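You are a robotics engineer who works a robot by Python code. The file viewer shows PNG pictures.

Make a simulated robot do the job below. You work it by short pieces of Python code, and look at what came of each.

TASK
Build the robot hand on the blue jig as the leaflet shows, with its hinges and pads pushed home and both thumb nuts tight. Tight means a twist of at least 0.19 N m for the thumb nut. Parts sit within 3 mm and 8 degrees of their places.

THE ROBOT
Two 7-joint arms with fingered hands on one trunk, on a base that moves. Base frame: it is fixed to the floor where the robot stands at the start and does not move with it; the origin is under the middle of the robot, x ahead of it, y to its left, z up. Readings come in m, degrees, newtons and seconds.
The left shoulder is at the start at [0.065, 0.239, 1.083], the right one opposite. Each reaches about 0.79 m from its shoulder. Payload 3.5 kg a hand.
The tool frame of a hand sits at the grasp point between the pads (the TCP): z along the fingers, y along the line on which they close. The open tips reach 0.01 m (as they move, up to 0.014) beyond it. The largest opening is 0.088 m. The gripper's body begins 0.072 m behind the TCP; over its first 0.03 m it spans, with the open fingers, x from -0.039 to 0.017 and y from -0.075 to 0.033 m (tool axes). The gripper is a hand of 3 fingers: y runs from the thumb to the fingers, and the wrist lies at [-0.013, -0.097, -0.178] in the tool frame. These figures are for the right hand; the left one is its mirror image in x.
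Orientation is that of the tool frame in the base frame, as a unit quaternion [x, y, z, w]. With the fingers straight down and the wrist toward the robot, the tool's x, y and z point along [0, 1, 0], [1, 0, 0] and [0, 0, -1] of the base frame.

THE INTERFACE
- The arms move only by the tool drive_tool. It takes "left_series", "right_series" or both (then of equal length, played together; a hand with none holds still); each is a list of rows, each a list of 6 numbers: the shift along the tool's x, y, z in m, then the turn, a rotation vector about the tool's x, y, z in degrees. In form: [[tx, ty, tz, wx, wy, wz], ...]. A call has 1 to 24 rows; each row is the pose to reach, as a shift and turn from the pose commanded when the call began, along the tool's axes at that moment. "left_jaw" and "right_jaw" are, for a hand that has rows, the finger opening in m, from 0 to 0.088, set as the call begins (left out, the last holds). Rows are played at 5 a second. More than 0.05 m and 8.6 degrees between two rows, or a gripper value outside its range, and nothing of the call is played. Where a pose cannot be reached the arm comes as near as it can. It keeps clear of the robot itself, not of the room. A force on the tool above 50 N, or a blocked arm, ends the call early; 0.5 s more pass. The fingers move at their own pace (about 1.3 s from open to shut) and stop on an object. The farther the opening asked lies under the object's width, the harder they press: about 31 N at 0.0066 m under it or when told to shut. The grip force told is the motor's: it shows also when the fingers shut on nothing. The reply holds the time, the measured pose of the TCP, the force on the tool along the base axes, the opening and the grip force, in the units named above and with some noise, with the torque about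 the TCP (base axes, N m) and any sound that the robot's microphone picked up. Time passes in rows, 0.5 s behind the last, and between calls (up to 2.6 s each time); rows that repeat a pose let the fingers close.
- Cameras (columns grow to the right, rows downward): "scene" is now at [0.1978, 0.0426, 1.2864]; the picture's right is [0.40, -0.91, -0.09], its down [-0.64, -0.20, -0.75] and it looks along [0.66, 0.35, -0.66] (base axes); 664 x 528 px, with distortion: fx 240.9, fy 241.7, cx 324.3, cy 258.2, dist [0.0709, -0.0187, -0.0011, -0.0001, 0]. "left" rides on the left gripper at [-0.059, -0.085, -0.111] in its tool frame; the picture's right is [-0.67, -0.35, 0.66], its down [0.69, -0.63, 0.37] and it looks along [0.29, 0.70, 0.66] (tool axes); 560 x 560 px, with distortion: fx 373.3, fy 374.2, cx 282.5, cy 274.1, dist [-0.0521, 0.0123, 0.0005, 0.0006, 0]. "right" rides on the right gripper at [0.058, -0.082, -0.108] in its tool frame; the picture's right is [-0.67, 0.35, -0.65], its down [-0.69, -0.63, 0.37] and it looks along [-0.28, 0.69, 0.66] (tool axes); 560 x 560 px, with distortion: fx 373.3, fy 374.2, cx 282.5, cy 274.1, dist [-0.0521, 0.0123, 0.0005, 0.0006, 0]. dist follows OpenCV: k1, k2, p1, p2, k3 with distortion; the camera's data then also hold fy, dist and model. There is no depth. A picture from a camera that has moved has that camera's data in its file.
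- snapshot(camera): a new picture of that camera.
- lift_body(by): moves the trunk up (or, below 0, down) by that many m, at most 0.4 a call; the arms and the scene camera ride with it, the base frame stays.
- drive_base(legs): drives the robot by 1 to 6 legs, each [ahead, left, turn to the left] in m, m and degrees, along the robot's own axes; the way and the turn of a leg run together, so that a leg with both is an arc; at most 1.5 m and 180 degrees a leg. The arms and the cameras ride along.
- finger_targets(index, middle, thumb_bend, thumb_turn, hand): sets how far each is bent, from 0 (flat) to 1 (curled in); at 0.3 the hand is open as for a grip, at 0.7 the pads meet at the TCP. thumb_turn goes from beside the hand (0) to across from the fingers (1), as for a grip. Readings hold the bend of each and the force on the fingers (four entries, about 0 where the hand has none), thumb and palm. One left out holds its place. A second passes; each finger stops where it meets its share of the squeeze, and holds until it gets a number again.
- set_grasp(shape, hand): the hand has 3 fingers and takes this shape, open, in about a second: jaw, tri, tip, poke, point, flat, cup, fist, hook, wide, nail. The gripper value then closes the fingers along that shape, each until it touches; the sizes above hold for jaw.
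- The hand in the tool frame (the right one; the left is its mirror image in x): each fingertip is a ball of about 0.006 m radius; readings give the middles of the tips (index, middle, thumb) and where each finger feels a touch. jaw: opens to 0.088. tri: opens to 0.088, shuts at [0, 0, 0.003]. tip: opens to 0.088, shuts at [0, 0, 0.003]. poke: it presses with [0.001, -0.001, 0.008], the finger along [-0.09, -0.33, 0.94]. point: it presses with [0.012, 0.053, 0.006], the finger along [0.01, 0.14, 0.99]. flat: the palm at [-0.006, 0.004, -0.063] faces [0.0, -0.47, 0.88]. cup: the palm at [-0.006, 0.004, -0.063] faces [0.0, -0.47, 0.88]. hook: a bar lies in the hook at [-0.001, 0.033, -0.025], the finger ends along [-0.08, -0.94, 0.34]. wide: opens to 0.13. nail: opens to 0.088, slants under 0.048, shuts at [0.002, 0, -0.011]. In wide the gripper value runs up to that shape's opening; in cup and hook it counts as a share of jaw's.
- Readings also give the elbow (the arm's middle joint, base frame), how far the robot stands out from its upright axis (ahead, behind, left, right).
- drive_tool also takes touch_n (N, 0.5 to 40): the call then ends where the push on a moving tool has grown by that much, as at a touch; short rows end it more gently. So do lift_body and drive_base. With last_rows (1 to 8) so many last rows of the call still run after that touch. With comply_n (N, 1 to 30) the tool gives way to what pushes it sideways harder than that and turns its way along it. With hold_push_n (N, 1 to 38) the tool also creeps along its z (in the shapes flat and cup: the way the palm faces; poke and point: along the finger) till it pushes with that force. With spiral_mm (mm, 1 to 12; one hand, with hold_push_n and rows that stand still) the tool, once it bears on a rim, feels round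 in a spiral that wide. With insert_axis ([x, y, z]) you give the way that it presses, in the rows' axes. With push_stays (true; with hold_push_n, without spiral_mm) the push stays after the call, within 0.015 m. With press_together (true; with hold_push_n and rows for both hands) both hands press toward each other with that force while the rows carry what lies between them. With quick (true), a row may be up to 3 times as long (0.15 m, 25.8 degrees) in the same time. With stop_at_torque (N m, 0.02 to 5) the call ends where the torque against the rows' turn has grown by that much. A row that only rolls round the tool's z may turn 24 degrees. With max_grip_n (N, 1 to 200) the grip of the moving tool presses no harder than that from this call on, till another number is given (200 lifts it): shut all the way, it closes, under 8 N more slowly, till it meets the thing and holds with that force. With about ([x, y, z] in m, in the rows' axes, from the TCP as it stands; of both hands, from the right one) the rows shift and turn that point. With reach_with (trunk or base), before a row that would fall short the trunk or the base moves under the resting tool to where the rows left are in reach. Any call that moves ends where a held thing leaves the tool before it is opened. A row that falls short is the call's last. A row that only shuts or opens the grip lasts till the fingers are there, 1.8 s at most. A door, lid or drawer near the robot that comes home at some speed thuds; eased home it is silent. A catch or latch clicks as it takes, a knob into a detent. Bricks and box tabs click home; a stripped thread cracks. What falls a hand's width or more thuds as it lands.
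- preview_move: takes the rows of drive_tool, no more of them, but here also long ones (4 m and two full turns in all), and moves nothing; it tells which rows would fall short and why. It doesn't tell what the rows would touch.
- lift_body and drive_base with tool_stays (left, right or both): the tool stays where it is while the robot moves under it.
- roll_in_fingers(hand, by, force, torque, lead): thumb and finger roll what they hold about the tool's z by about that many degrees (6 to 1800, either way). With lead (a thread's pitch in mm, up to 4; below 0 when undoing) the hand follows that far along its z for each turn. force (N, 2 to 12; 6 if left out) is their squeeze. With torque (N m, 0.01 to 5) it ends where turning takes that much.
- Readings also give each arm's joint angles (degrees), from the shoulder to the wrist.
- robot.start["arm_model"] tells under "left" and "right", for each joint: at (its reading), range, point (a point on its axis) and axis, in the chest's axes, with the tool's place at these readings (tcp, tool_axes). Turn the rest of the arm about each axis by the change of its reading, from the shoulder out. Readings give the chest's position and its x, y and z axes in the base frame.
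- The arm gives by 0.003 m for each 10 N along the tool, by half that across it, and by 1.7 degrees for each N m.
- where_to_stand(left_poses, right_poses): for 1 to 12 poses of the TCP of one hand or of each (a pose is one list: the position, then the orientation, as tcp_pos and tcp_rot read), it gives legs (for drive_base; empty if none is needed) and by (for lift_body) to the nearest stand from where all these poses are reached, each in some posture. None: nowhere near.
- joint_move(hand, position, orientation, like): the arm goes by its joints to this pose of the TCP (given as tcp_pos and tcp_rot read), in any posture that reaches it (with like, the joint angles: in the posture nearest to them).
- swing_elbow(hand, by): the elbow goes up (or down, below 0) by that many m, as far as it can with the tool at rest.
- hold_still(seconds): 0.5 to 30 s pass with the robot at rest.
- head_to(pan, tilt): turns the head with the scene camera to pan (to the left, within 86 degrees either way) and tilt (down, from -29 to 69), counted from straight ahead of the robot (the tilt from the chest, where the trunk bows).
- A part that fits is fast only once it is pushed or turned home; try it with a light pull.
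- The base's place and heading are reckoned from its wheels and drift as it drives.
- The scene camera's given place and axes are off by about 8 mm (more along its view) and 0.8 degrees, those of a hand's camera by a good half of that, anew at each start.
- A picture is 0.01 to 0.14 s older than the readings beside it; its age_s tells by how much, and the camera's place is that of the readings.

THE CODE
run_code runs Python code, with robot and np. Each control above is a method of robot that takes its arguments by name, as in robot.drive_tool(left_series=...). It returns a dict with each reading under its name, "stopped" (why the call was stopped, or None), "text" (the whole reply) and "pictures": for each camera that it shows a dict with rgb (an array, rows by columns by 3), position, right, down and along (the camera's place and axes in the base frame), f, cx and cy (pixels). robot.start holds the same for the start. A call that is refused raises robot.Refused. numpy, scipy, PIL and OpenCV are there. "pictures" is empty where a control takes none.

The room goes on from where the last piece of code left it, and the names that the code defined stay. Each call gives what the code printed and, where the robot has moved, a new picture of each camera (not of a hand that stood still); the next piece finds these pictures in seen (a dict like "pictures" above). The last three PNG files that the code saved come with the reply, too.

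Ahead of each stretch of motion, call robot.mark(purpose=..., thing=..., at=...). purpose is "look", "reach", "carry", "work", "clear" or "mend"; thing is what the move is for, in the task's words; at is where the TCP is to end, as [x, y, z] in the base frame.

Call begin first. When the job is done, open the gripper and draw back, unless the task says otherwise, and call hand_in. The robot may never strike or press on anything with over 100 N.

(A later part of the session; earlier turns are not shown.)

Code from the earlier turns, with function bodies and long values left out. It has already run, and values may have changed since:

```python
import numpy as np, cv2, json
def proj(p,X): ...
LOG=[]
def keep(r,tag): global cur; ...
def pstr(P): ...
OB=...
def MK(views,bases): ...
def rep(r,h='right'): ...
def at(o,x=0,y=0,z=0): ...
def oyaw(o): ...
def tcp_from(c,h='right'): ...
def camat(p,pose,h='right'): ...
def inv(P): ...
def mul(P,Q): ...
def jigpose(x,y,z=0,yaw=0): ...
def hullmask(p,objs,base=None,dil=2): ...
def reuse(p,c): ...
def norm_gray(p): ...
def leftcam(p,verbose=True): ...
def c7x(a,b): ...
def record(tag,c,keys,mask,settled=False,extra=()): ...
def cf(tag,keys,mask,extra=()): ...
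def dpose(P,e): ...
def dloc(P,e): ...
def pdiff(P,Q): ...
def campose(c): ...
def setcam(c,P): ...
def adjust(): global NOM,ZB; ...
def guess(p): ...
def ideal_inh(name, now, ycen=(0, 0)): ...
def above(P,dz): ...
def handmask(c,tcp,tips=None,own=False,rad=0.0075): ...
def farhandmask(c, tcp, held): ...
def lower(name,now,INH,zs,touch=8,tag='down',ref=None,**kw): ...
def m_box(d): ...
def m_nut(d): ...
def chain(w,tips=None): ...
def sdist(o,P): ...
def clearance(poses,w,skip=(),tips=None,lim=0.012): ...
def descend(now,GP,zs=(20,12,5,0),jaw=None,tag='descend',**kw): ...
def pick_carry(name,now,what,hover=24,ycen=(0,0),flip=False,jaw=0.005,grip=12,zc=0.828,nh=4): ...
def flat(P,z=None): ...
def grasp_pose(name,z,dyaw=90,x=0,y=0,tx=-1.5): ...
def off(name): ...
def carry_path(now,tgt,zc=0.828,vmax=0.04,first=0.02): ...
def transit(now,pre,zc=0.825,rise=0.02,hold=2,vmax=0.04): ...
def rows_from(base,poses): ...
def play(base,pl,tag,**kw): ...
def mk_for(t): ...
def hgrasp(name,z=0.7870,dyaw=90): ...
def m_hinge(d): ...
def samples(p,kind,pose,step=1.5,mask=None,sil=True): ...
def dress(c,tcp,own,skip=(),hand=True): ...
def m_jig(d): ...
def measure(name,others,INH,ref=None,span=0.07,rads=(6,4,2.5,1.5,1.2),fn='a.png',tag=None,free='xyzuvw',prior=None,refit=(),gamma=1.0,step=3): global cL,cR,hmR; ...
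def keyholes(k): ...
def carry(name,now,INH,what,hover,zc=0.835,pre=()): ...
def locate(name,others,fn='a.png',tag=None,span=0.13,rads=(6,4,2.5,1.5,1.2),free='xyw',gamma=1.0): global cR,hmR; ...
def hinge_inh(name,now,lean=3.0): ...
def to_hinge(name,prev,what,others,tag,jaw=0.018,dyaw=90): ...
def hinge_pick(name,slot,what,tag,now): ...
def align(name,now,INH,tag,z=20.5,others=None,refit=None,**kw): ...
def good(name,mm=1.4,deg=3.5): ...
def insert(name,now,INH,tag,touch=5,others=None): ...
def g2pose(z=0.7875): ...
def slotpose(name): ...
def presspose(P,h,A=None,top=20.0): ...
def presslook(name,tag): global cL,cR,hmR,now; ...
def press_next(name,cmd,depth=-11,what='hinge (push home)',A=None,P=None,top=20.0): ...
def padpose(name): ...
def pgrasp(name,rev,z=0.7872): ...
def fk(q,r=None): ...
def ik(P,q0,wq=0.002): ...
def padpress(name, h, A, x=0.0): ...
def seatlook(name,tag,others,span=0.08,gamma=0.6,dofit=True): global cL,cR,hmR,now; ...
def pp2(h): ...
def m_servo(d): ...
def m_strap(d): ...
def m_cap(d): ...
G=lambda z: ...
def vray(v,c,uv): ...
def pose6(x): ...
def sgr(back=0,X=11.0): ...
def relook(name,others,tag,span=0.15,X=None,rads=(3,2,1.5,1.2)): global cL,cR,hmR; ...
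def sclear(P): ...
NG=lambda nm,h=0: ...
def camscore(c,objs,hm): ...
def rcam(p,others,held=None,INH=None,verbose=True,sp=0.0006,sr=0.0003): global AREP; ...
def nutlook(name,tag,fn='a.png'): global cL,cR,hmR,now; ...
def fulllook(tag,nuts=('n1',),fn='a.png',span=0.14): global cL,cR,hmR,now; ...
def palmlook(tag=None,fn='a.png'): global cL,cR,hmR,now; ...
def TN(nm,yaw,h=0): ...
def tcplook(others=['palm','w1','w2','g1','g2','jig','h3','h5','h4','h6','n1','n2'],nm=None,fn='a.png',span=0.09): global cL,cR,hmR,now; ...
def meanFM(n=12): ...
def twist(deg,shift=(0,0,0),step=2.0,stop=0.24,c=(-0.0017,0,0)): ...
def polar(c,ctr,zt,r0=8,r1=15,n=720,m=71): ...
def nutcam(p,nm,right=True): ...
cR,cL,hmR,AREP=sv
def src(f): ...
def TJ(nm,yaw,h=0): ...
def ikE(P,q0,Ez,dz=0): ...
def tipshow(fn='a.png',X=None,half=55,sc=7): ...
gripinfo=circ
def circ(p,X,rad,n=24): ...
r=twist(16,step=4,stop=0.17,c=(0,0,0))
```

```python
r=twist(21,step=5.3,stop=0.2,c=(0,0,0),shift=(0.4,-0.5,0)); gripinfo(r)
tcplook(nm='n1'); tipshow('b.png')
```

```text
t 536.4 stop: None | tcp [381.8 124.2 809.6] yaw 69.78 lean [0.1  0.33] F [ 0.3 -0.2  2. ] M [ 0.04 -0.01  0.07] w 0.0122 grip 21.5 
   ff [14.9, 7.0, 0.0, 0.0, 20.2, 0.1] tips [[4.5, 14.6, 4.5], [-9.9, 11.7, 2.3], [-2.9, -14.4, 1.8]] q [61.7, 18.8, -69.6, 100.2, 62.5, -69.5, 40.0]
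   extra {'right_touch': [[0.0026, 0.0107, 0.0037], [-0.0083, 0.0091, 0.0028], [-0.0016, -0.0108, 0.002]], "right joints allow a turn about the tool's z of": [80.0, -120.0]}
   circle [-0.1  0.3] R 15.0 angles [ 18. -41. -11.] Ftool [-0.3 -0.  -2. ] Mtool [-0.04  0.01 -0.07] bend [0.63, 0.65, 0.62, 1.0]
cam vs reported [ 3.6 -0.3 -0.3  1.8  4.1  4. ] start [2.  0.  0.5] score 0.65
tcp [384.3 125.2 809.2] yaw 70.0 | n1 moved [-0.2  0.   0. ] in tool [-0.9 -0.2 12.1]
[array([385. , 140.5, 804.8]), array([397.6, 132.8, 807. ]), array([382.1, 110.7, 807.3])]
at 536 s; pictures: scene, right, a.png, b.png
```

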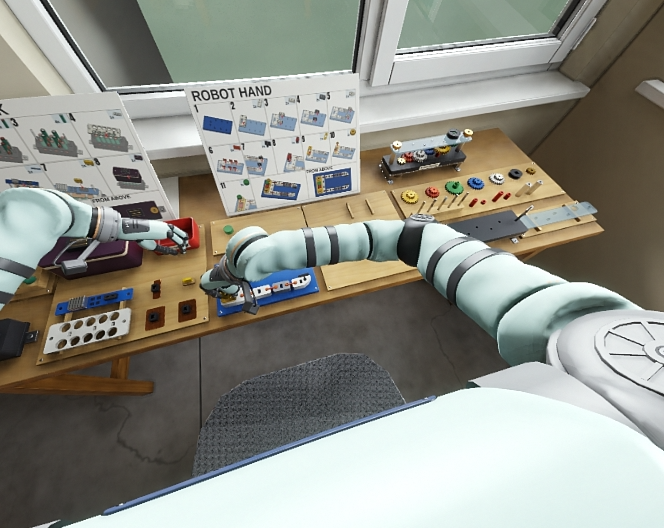

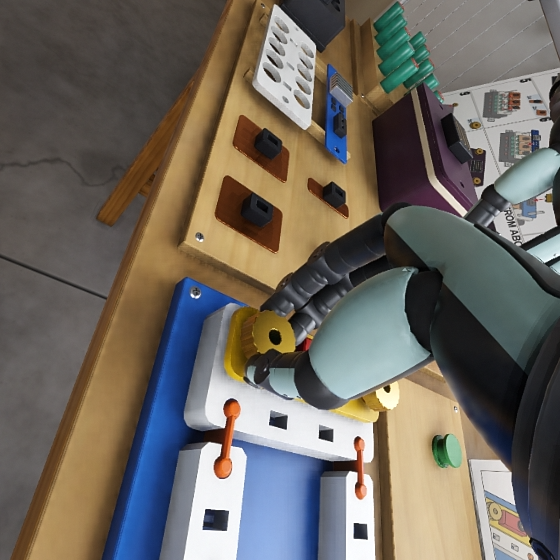

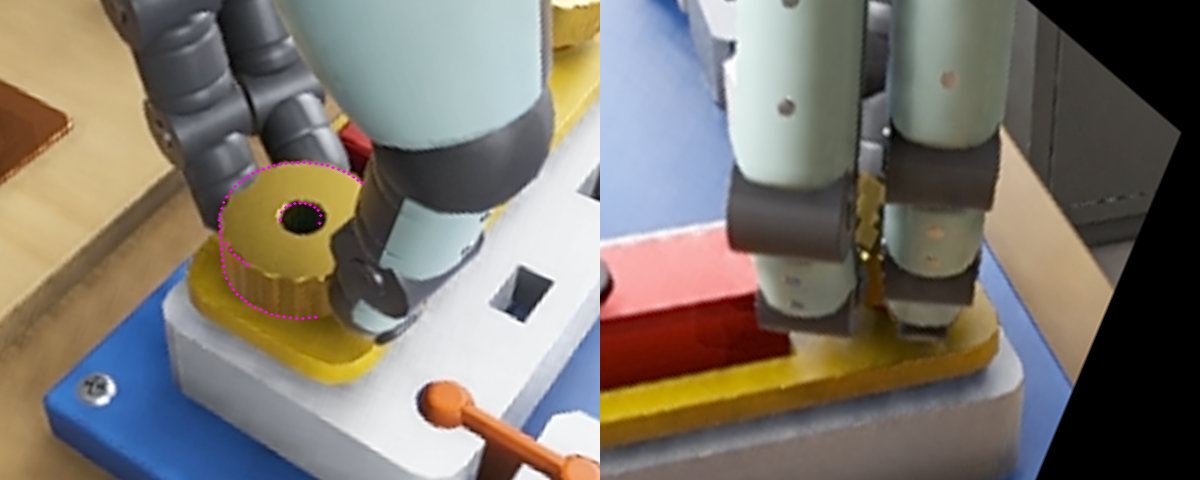

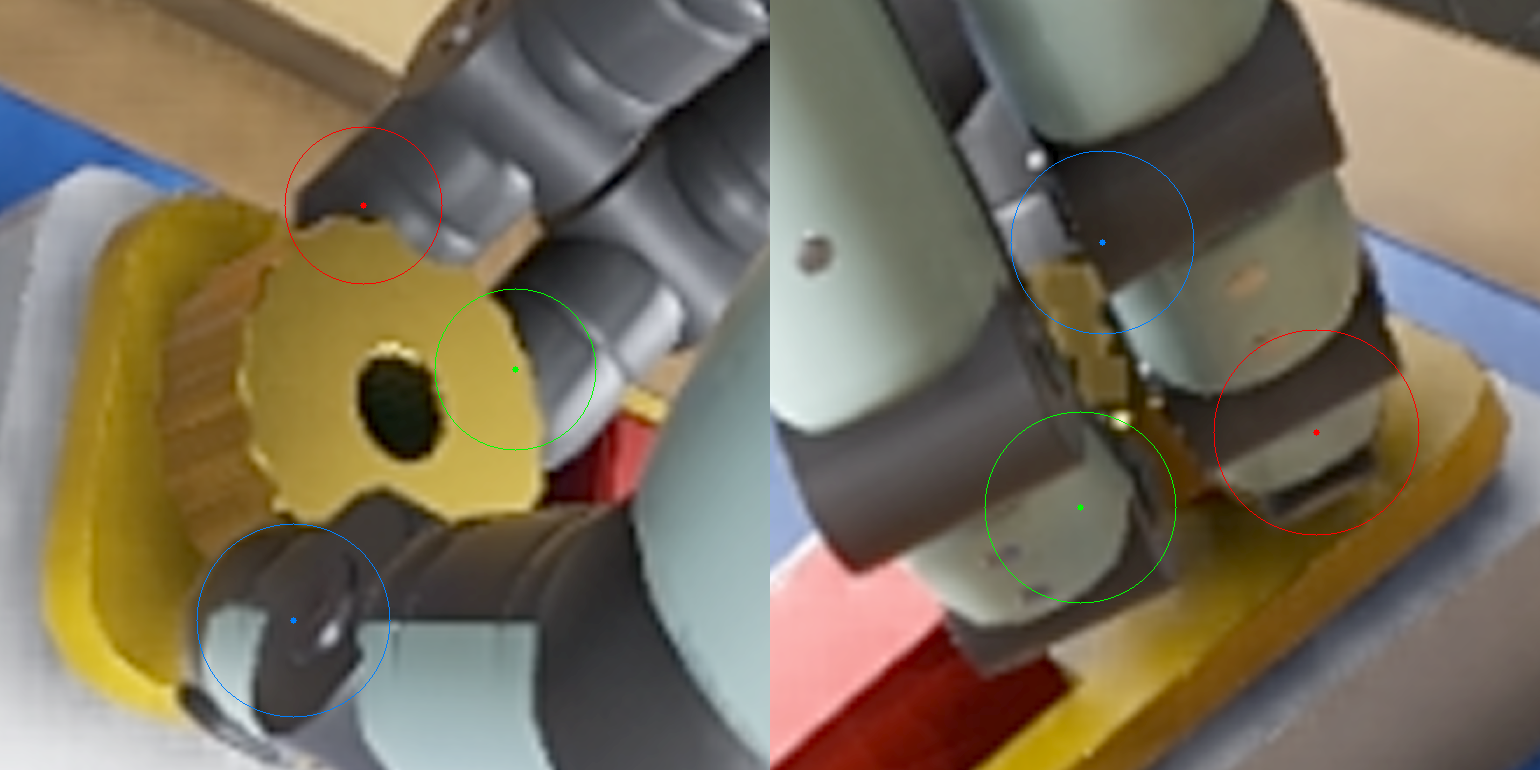

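```python
def back(deg,w=0.032,nm='n1',shift=(0,0,0)):
    n=int(np.ceil(deg/11)); rows=[[0.]*6]+[[float(s*1e-3*i/n) for s in shift]+[0,0,-deg*(0.5-0.5*np.cos(np.pi*i/n))*0.5-deg*i/n*0.5] for i in range(1,n+1)]
    r=keep(robot.drive_tool(right_series=rows,right_jaw=w),'back'); rep(r); tcplook(nm=nm); return r
r=back(52)
Ms=np.array([np.array(r['right_wrist_torque']) for t,r in LOG if r.get('right_grip_force',9)<0.3 and np.linalg.norm(r['right_wrist_force'])<2]); print(len(Ms),Ms.mean(0),Ms.std(0))
```

```text
t 538.8 stop: None | tcp [382.4 124.1 811.1] yaw 122.03 lean [-0.3   0.41] F [ 0.3  1.  -0.1] M [0.03 0.01 0.02] w 0.0322 grip 0.0 
   ff [0.0, 0.0, 0.2, 0.0, 0.0, 0.0] tips [[5.2, 22.0, 4.0], [-9.1, 21.9, 3.3], [-1.2, -23.3, 2.2]] q [70.2, 14.2, -69.1, 78.2, 113.0, -74.6, -34.3]
   extra {"right joints allow a turn about the tool's z of": [140.0, -70.0]}
cam vs reported [  1.4  -0.2  -0.3   0.2 -11.2   0.7] start [3.  0.  0.5] score 0.50
tcp [383.4 124.7 809.5] yaw 122.0 | n1 moved [-0.1 -0.1  0. ] in tool [-1.3 -1.  12.4]
73 [ 0.0018  0.0023 -0.0012] [0.0205 0.0188 0.0175]
at 539 s; pictures: scene, right, a.png
```

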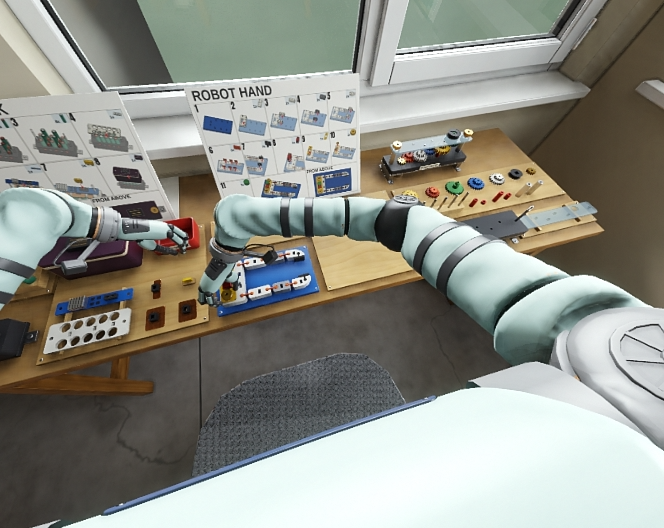

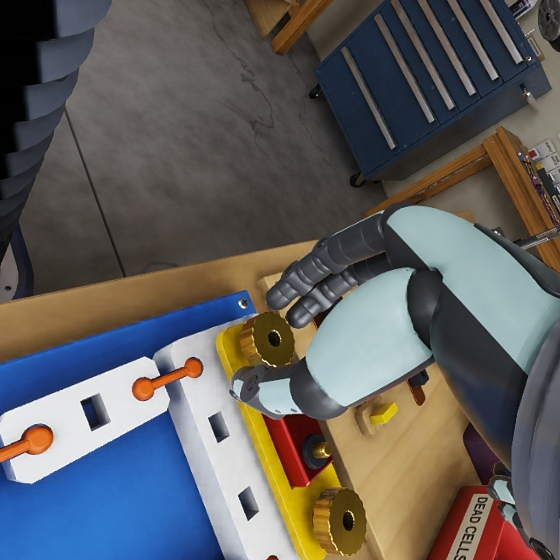

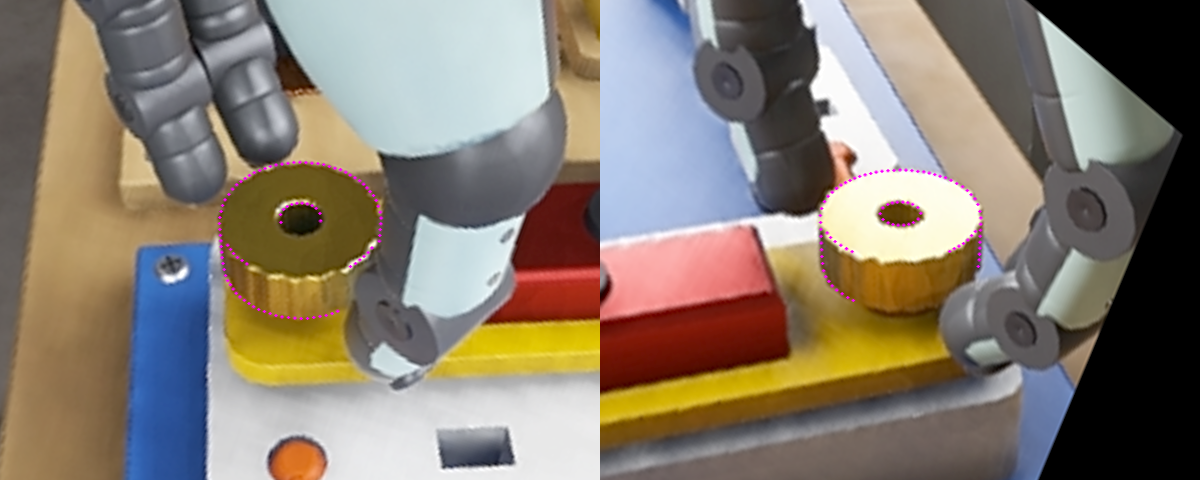

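```python
def grip(d,g=22,n=2):
    d=[float(v*1e-3) for v in d]+[0,0,0]
    r=keep(robot.drive_tool(right_series=[d]*n,right_jaw=0.0,max_grip_n=g),'grip'); rep(r); gripinfo(r); return r
r=grip((-0.9,-0.7,0.3))
r=twist(20,step=4,stop=0.24,c=(0,0,0)); gripinfo(r)
tcplook(nm='n1'); tipshow('b.png')
```

```text
t 539.7 stop: None | tcp [382.7 124.  810.8] yaw 121.77 lean [-0.4   0.28] F [-0.4  1.   1. ] M [-0.01 -0.02  0.03] w 0.0163 grip 1.2 
   ff [1.5, 0.7, 0.0, 0.1, 1.7, 0.0] tips [[5.6, 14.2, 3.8], [-9.3, 13.6, 1.8], [0.2, -16.4, 2.8]] q [70.2, 14.2, -69.1, 78.1, 112.9, -74.5, -34.2]
   extra {'right_touch': [[0.0042, 0.0097, 0.0034], [-0.0055, 0.0092, 0.003], [0.001, -0.0119, 0.0033]], "right joints allow a turn about the tool's z of": [140.0, -70.0]}
   circle [-1.3 -0.4] R 16.1 angles [ 25. -30.   5.] Ftool [-0.2  1.1 -1. ] Mtool [ 0.02 -0.01 -0.03] bend [0.62, 0.63, 0.61, 1.0]
t 541.2 stop: None | tcp [383.4 122.8 810. ] yaw 101.96 lean [-0.11  0.23] F [-1.4  2.   0.5] M [0.   0.   0.07] w 0.0136 grip 21.9 
   ff [17.7, 6.3, 0.0, 0.0, 20.7, 0.1] tips [[2.1, 13.0, 3.0], [-9.6, 11.0, 3.3], [0.0, -14.9, 1.9]] q [68.7, 18.7, -71.5, 88.3, 95.1, -62.5, -10.0]
   extra {'right_touch': [[0.001, 0.0105, 0.0032], [-0.0066, 0.0077, 0.0029], [0.0012, -0.0122, 0.0014]], "right joints allow a turn about the tool's z of": [120.0, -90.0]}
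   circle [-1.6 -0.8] R 14.2 angles [ 15. -34.   6.] Ftool [ 1.   2.2 -0.5] Mtool [ 0.    0.   -0.07] bend [0.63, 0.66, 0.61, 1.0]
cam vs reported [ 1.6  0.8 -0.5 -0.1  0.6  6.1] start [1.  1.  0.5] score 0.57
tcp [384.  125.3 808.6] yaw 102.3 | n1 moved [ 0.1 -0.3  0. ] in tool [-1.1 -1.2 11.5]
[array([379.2, 137.6, 805.7]), array([391.1, 138.1, 805.4]), array([387.2, 110.7, 806.7])]
at 541 s; pictures: scene, right, a.png, b.png
```

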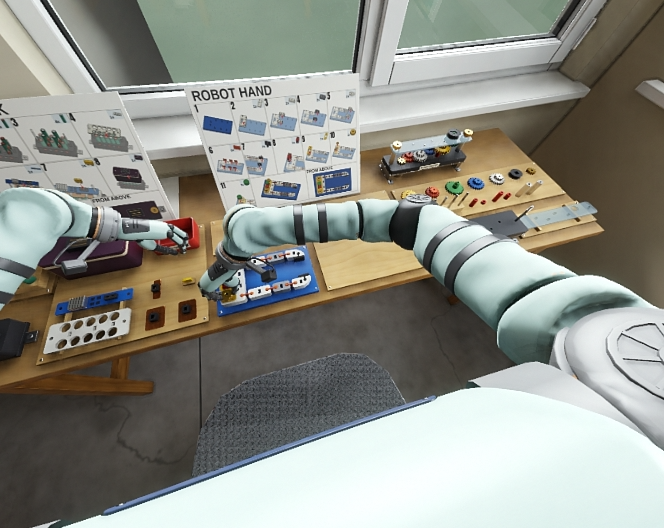

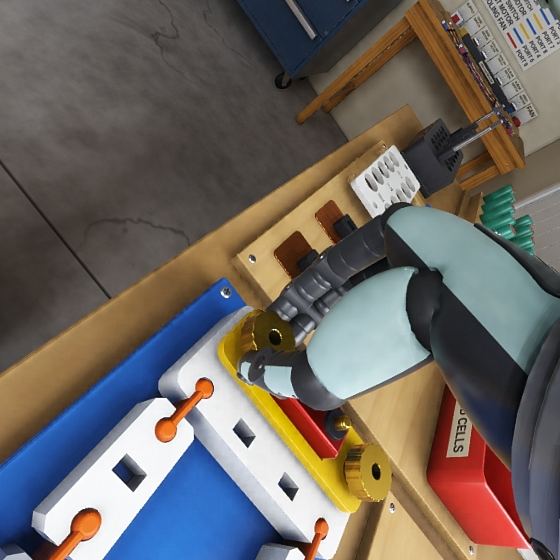

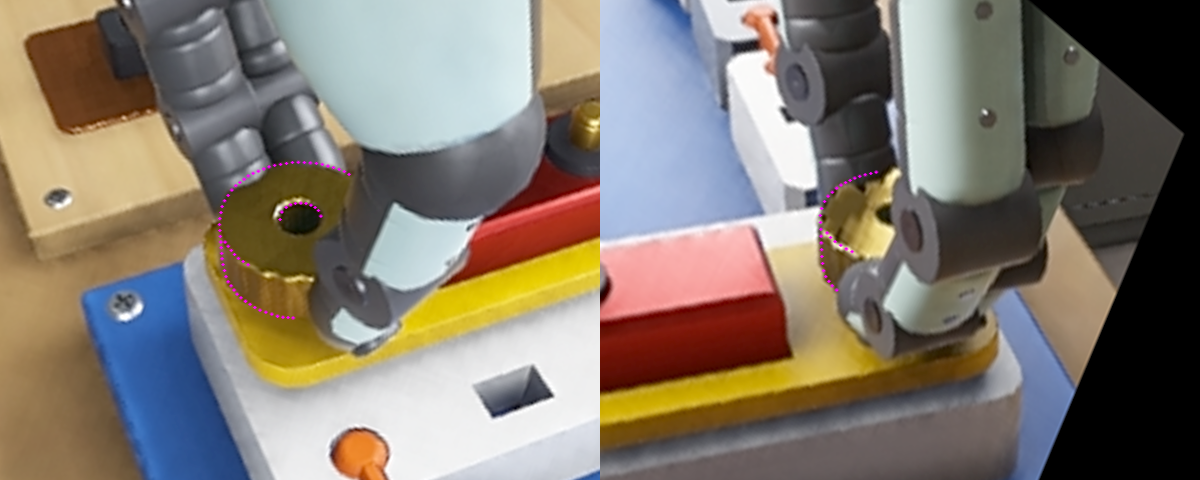

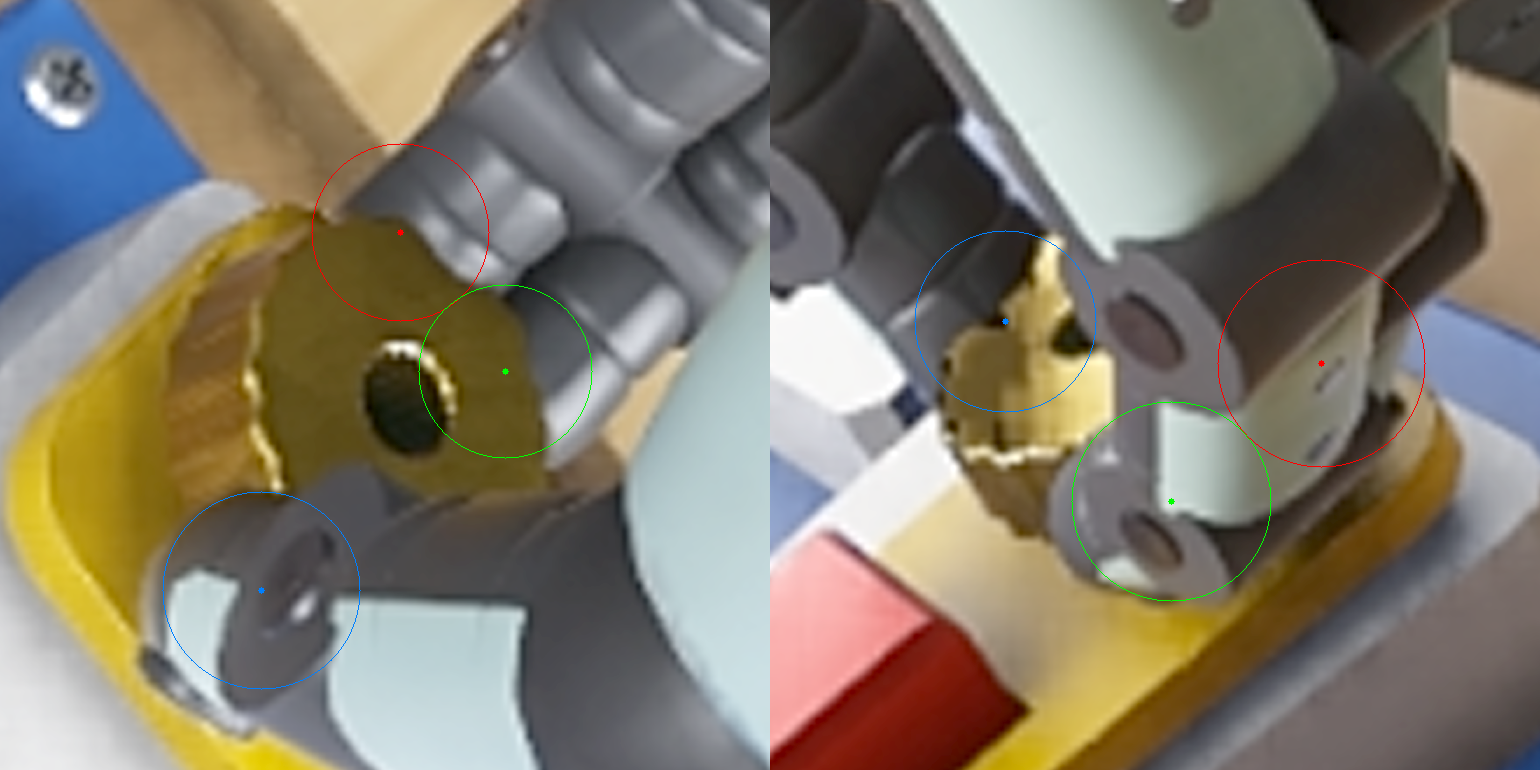

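```python
r=twist(32,step=4.6,stop=0.18,c=(-0.0005,-0.0005,0)); gripinfo(r)
tcplook(nm='n1'); tipshow('b.png')
```

```text
t 543.0 stop: None | tcp [383.2 122.7 810.1] yaw 69.77 lean [-0.2   0.54] F [-1.6  1.8  0.1] M [ 0.02 -0.    0.04] w 0.014 grip 22.1 
   ff [18.2, 6.9, 0.0, 0.0, 21.1, 0.1] tips [[1.7, 13.1, 3.3], [-9.4, 11.8, 1.7], [-1.8, -15.1, 2.7]] q [64.2, 19.8, -72.1, 99.9, 63.0, -66.4, 41.2]
   extra {'right_touch': [[0.0014, 0.0107, 0.0023], [-0.0081, 0.0091, 0.0014], [-0.0009, -0.0116, 0.0014]], "right joints allow a turn about the tool's z of": [80.0, -120.0]}
   circle [-2.3 -0.7] R 14.4 angles [ 16. -30.   2.] Ftool [ 2.2  1.1 -0.1] Mtool [-0.02  0.   -0.04] bend [0.63, 0.66, 0.61, 1.0]
cam vs reported [ 1.3 -0.   0.5 -4.5  2.6  6.5] start [0.  0.  0.5] score 0.64
tcp [384.1 125.8 808.8] yaw 70.2 | n1 moved [-0.1 -0.3  0. ] in tool [-1.5 -1.  11.7]
[array([386.9, 138.8, 805.5]), array([396.9, 133.8, 807. ]), array([380.7, 111. , 806.1])]
at 543 s; pictures: scene, right, a.png, b.png
```

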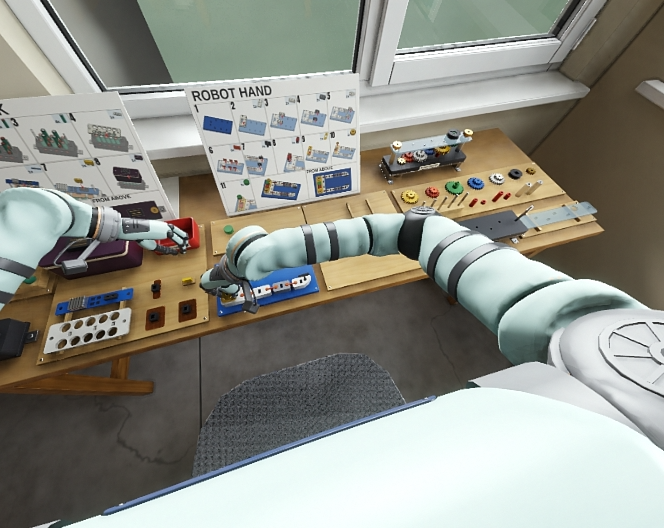

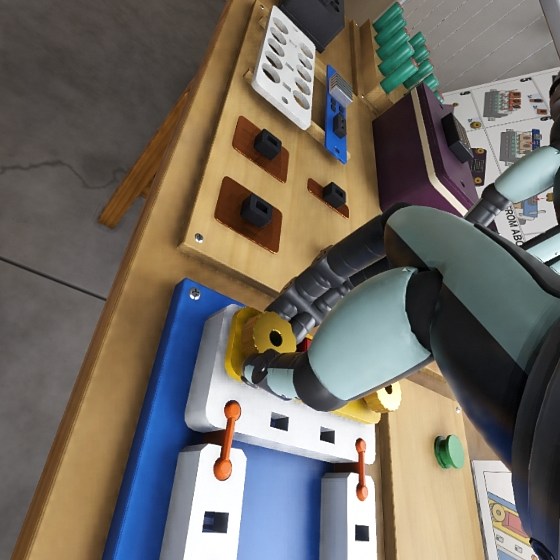

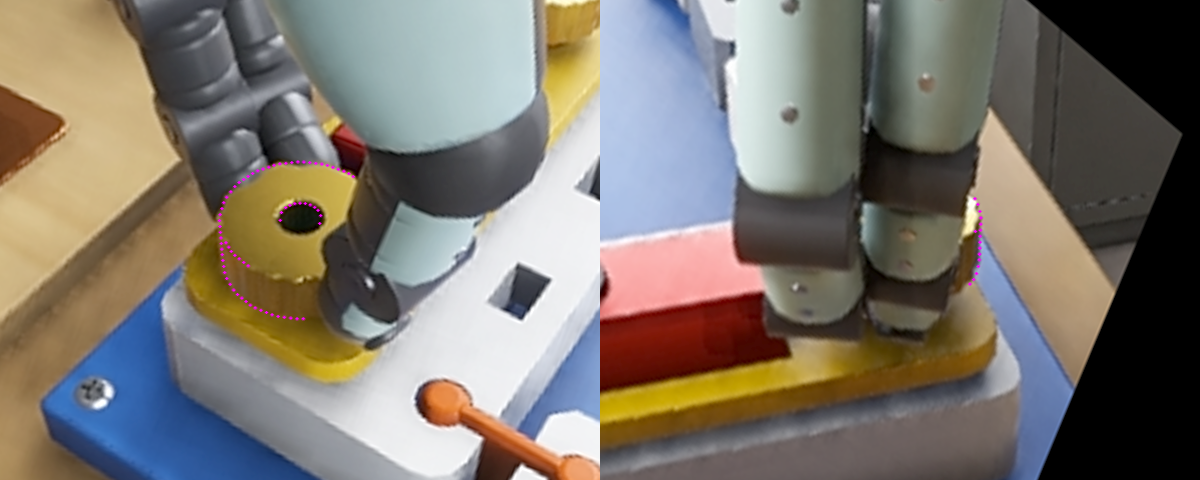

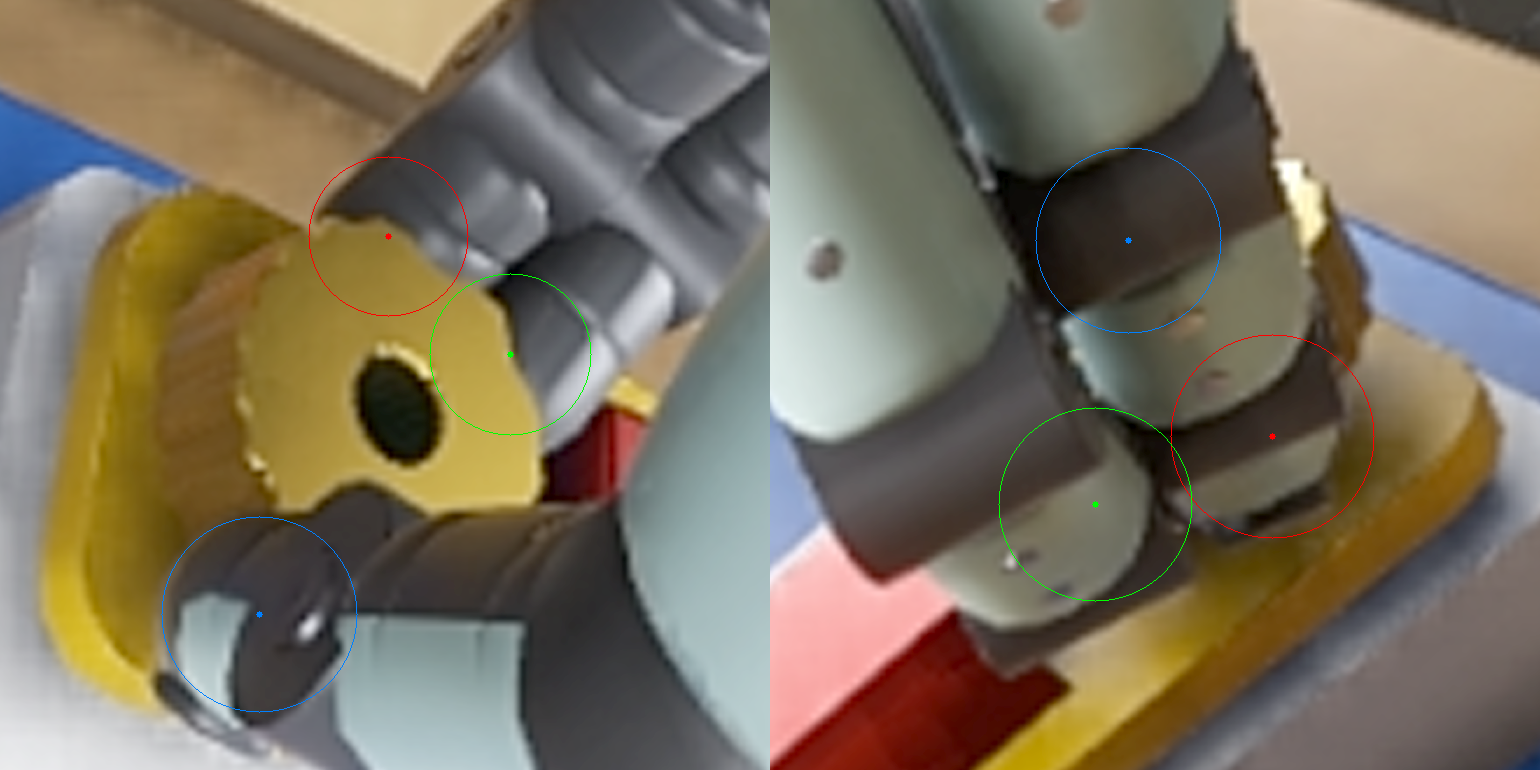

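```python
r=back(57)
sv={k:(OB[k][0],OB[k][1]) for k in('strap','n1','n2')}
fulllook('143',nuts=('n1','n2'),fn='b.png')
for k in sv: OB[k][1]=sv[k][1]
```

```text
t 545.6 stop: None | tcp [382.  123.2 811.6] yaw 127.21 lean [-0.43  0.38] F [-0.5  0.2 -0.6] M [-0.02  0.    0.01] w 0.0343 grip 0.1 
   ff [0.0, 0.0, 0.1, 0.2, 0.0, 0.0] tips [[4.5, 21.6, 2.9], [-9.5, 23.5, 2.9], [-0.2, -23.5, 2.3]] q [71.8, 13.1, -69.8, 75.3, 117.7, -77.2, -40.0]
   extra {"right joints allow a turn about the tool's z of": [150.0, -60.0]}
cam vs reported [ 1.7  1.2 -0.4  0.  -7.   2.9] start [2.  1.  0.5] score 0.53
tcp [383.9 124.5 810.2] yaw 127.3 | n1 moved [ 0.1 -0.1  0. ] in tool [-1.1 -0.8 13.1]
cam vs reported [ 1.6  1.3 -0.6 -0.1 -7.7  2.9] start [3.  1.  0.5] score 0.56
tcp [383.89 124.57 809.97] yaw -142.66 lean(x,y) [0.19 0.37]
strap off [ 0.03  0.46 -0.32] yaw -0.84 lean(x,y) [ 0.06 -0.07] top at studs [np.float64(-0.14), np.float64(-0.21)]
n1 off [-0.16 -0.08 -0.2 ] yaw -0.01 lean(x,y) [1.55 0.79] in tool [-0.7 -0.9 13.1]
n2 off [ 0.01 -0.8  -0.15] yaw 0.00 lean(x,y) [-0.    0.93] in tool [-64.7 -49.1  13.3]
at 546 s; pictures: scene, right, a.png, b.png
```

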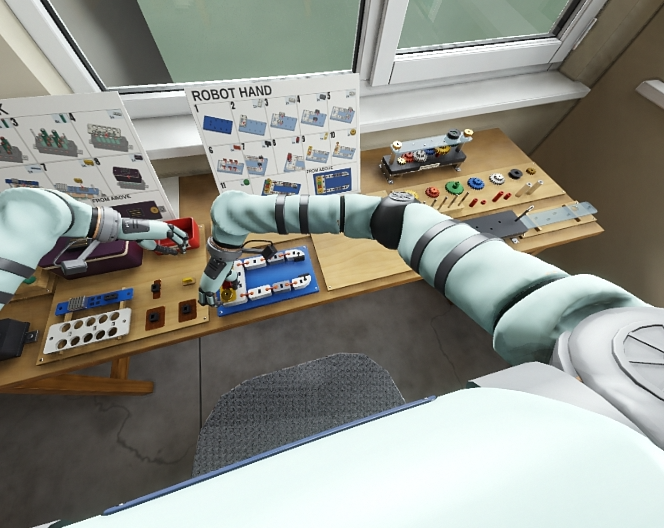

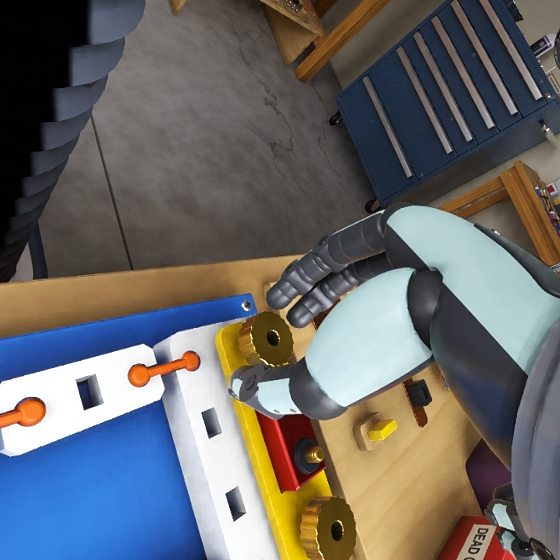

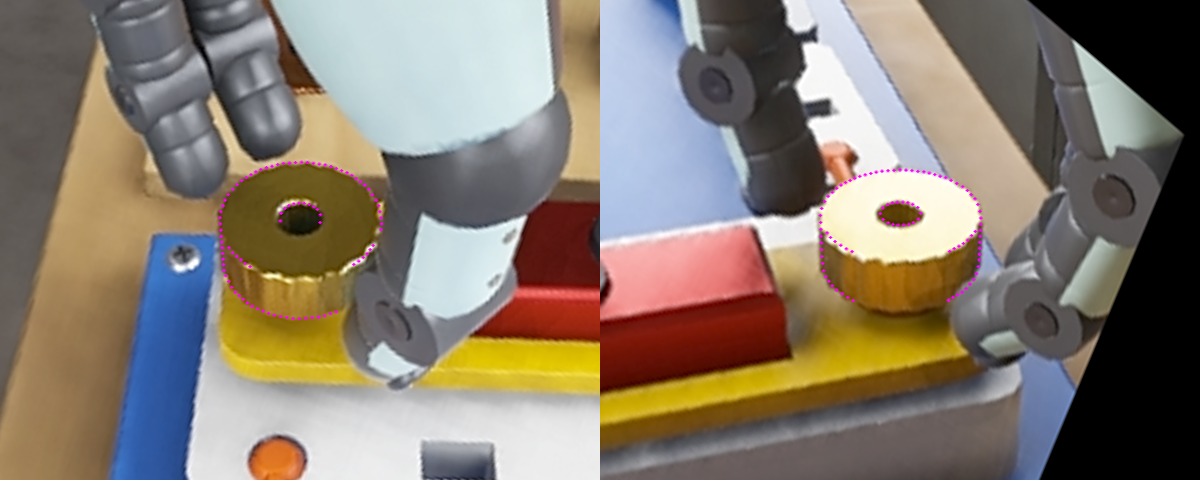

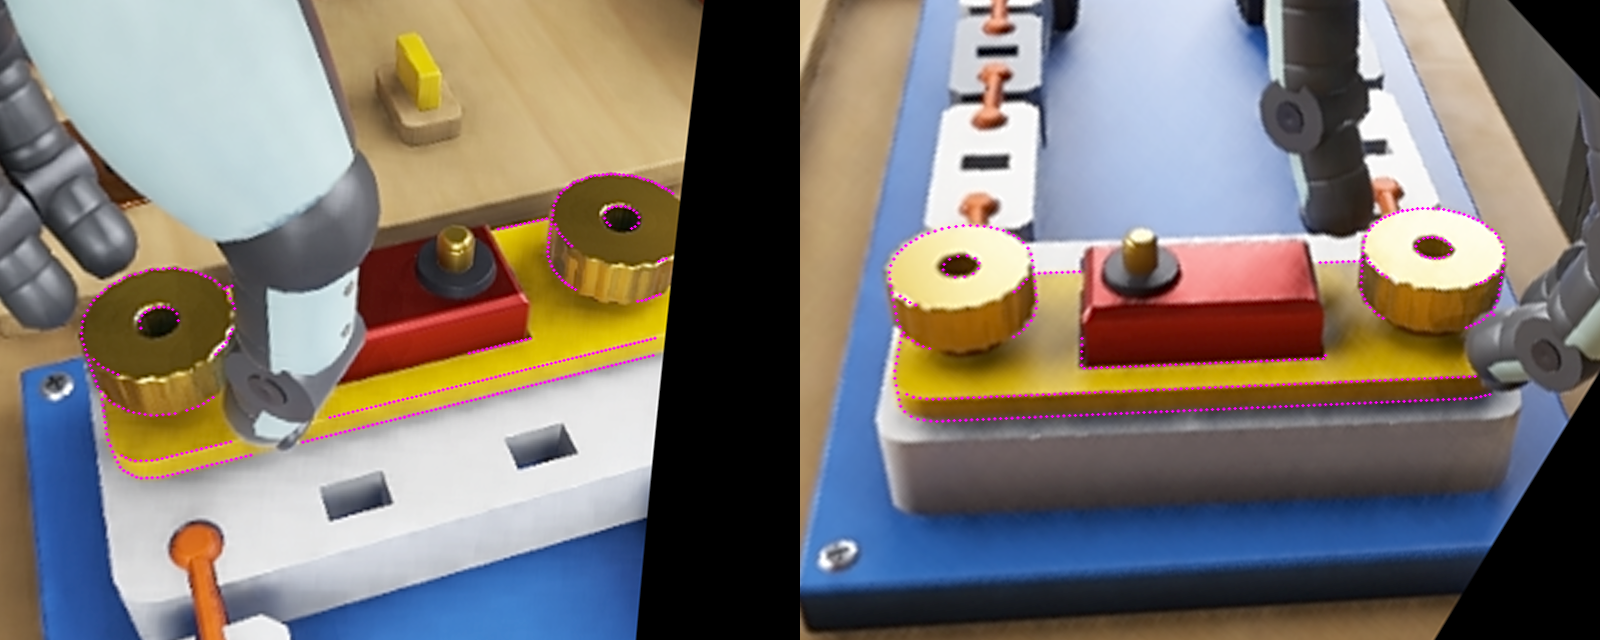

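```python
r=grip((-0.5,-0.4,0.6),g=24)
r=twist(28,step=4,stop=0.24,c=(-0.0005,-0.0005,0)); gripinfo(r)
tcplook(nm='n1'); tipshow('b.png')
```

```text
t 547.1 stop: None | tcp [383.5 122.6 810. ] yaw 127.05 lean [-0.3   0.29] F [ 0.5 -0.7 -0.8] M [-0.01  0.03  0.  ] w 0.0185 grip 16.8 
   ff [9.1, 4.4, 0.0, 0.0, 13.0, 0.1] tips [[5.1, 15.9, 2.9], [-8.8, 12.8, 2.1], [1.1, -13.9, 1.9]] q [71.7, 13.1, -69.8, 75.1, 117.5, -77.1, -40.0]
   extra {'right_touch': [[0.0045, 0.0119, 0.0035], [-0.0064, 0.0099, 0.0023], [0.0004, -0.0103, 0.0019]], "right joints allow a turn about the tool's z of": [150.0, -60.0]}
   circle [1.1 1.3] R 15.2 angles [ 15. -41.   0.] Ftool [ 0.  -0.9  0.8] Mtool [-0.01  0.03  0.  ] bend [0.62, 0.65, 0.62, 1.0]
t 549.0 stop: None | tcp [383.2 122.9 809.6] yaw 99.01 lean [-0.   -0.11] F [ 0.6 -0.9  1.7] M [ 0.03 -0.03  0.11] w 0.0162 grip 24.3 
   ff [12.5, 4.8, 0.0, 0.0, 17.9, 0.0] tips [[4.5, 13.5, 2.6], [-10.4, 12.3, 3.2], [-1.5, -14.0, 1.8]] q [70.2, 19.5, -73.7, 89.5, 92.7, -60.0, -5.4]
   extra {'right_touch': [[0.0049, 0.0113, 0.0029], [-0.0085, 0.0085, 0.0028], [-0.0011, -0.0104, 0.0031]], "right joints allow a turn about the tool's z of": [120.0, -90.0]}
   circle [-2.   0.5] R 14.5 angles [ 26. -36.   2.] Ftool [-0.5 -1.  -1.7] Mtool [-0.03 -0.03 -0.11] bend [0.63, 0.65, 0.62, 1.0]
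cam vs reported [ 1.5 -0.8 -1.6  3.7 -6.1  4.7] start [ 2.   0.  -1.5] score 0.47
tcp [385.  124.7 808.4] yaw 99.4 | n1 moved [-0.2 -0.2  0. ] in tool [ 0.1 -0.2 11.4]
[array([378.4, 137.3, 805.8]), array([393.3, 138.5, 805.3]), array([388.8, 111.1, 806.6])]
at 549 s; pictures: scene, right, a.png, b.png
```

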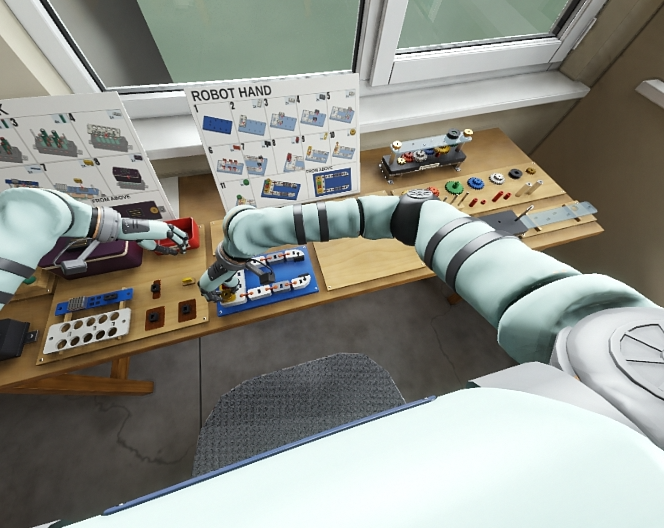

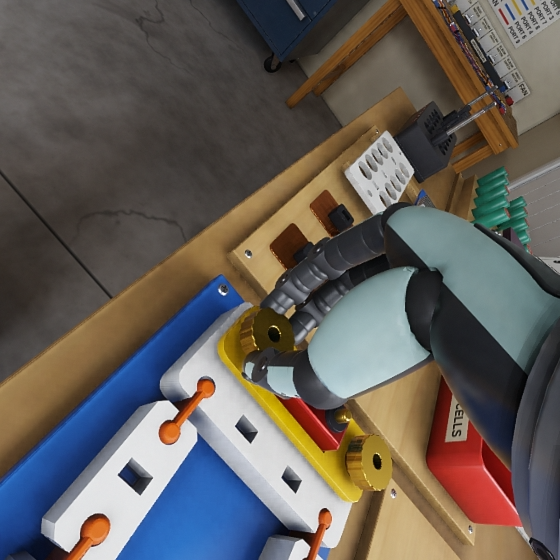

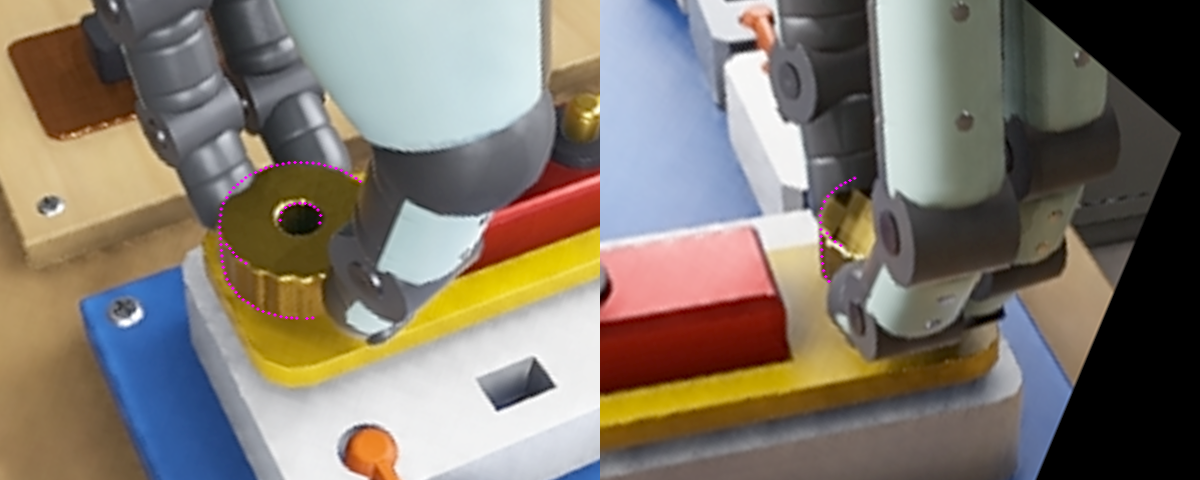

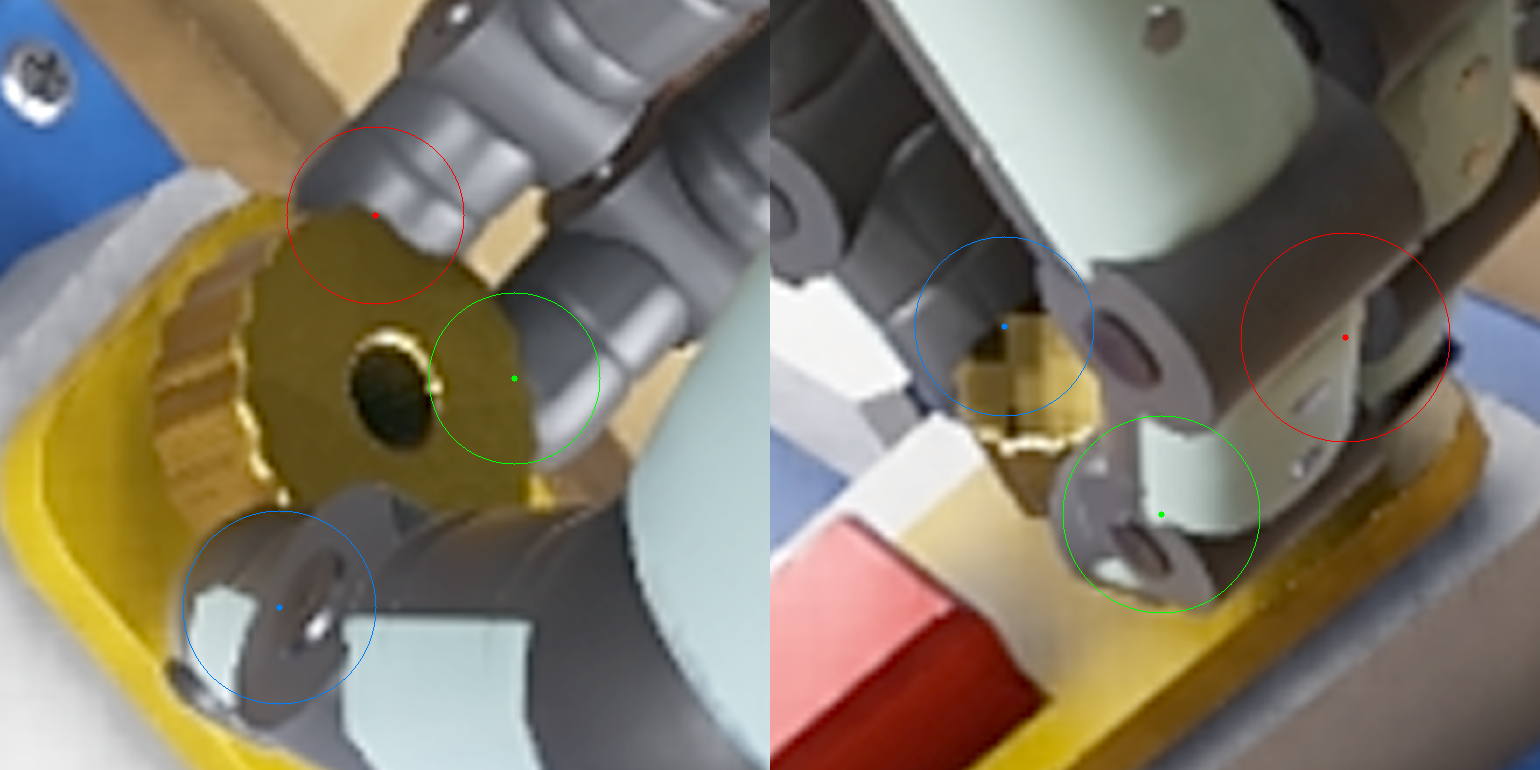

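```python
r=twist(15,step=3.75,stop=0.15,c=(-0.0005,-0.0005,0)); gripinfo(r)
tcplook(nm='n1'); tipshow('b.png')
```

```text
t 550.2 stop: None | tcp [383.6 122.9 809.8] yaw 84.00 lean [-0.36 -0.06] F [ 1.3 -3.  -0.3] M [-0.02  0.01  0.07] w 0.0144 grip 24.2 
   ff [15.0, 5.5, 0.1, 0.1, 23.2, 0.1] tips [[6.2, 14.2, 2.9], [-9.6, 12.7, 2.6], [-1.5, -14.0, 1.8]] q [69.5, 21.0, -75.2, 95.5, 76.6, -58.2, 19.6]
   extra {'right_touch': [[0.0046, 0.0107, 0.003], [-0.0068, 0.0088, 0.0032], [0.0006, -0.0102, 0.0024]], "right joints allow a turn about the tool's z of": [100.0, -110.0]}
   circle [-0.5  0.9] R 14.9 angles [ 27. -38.  -4.] Ftool [-1.6 -2.8  0.3] Mtool [ 0.02  0.01 -0.07] bend [0.63, 0.65, 0.62, 1.0]
cam vs reported [ 3.  -2.1 -0.1  7.6 -2.7  8.4] start [3.  0.  0.5] score 0.55
tcp [385.6 124.4 808.8] yaw 84.4 | n1 moved [-0.2 -0.3  0. ] in tool [ 0.5 -0.2 11.8]
[array([380.7, 139.2, 806.1]), array([396.3, 136.2, 806.3]), array([385.7, 110.4, 806.9])]
at 550 s; pictures: scene, right, a.png, b.png
```

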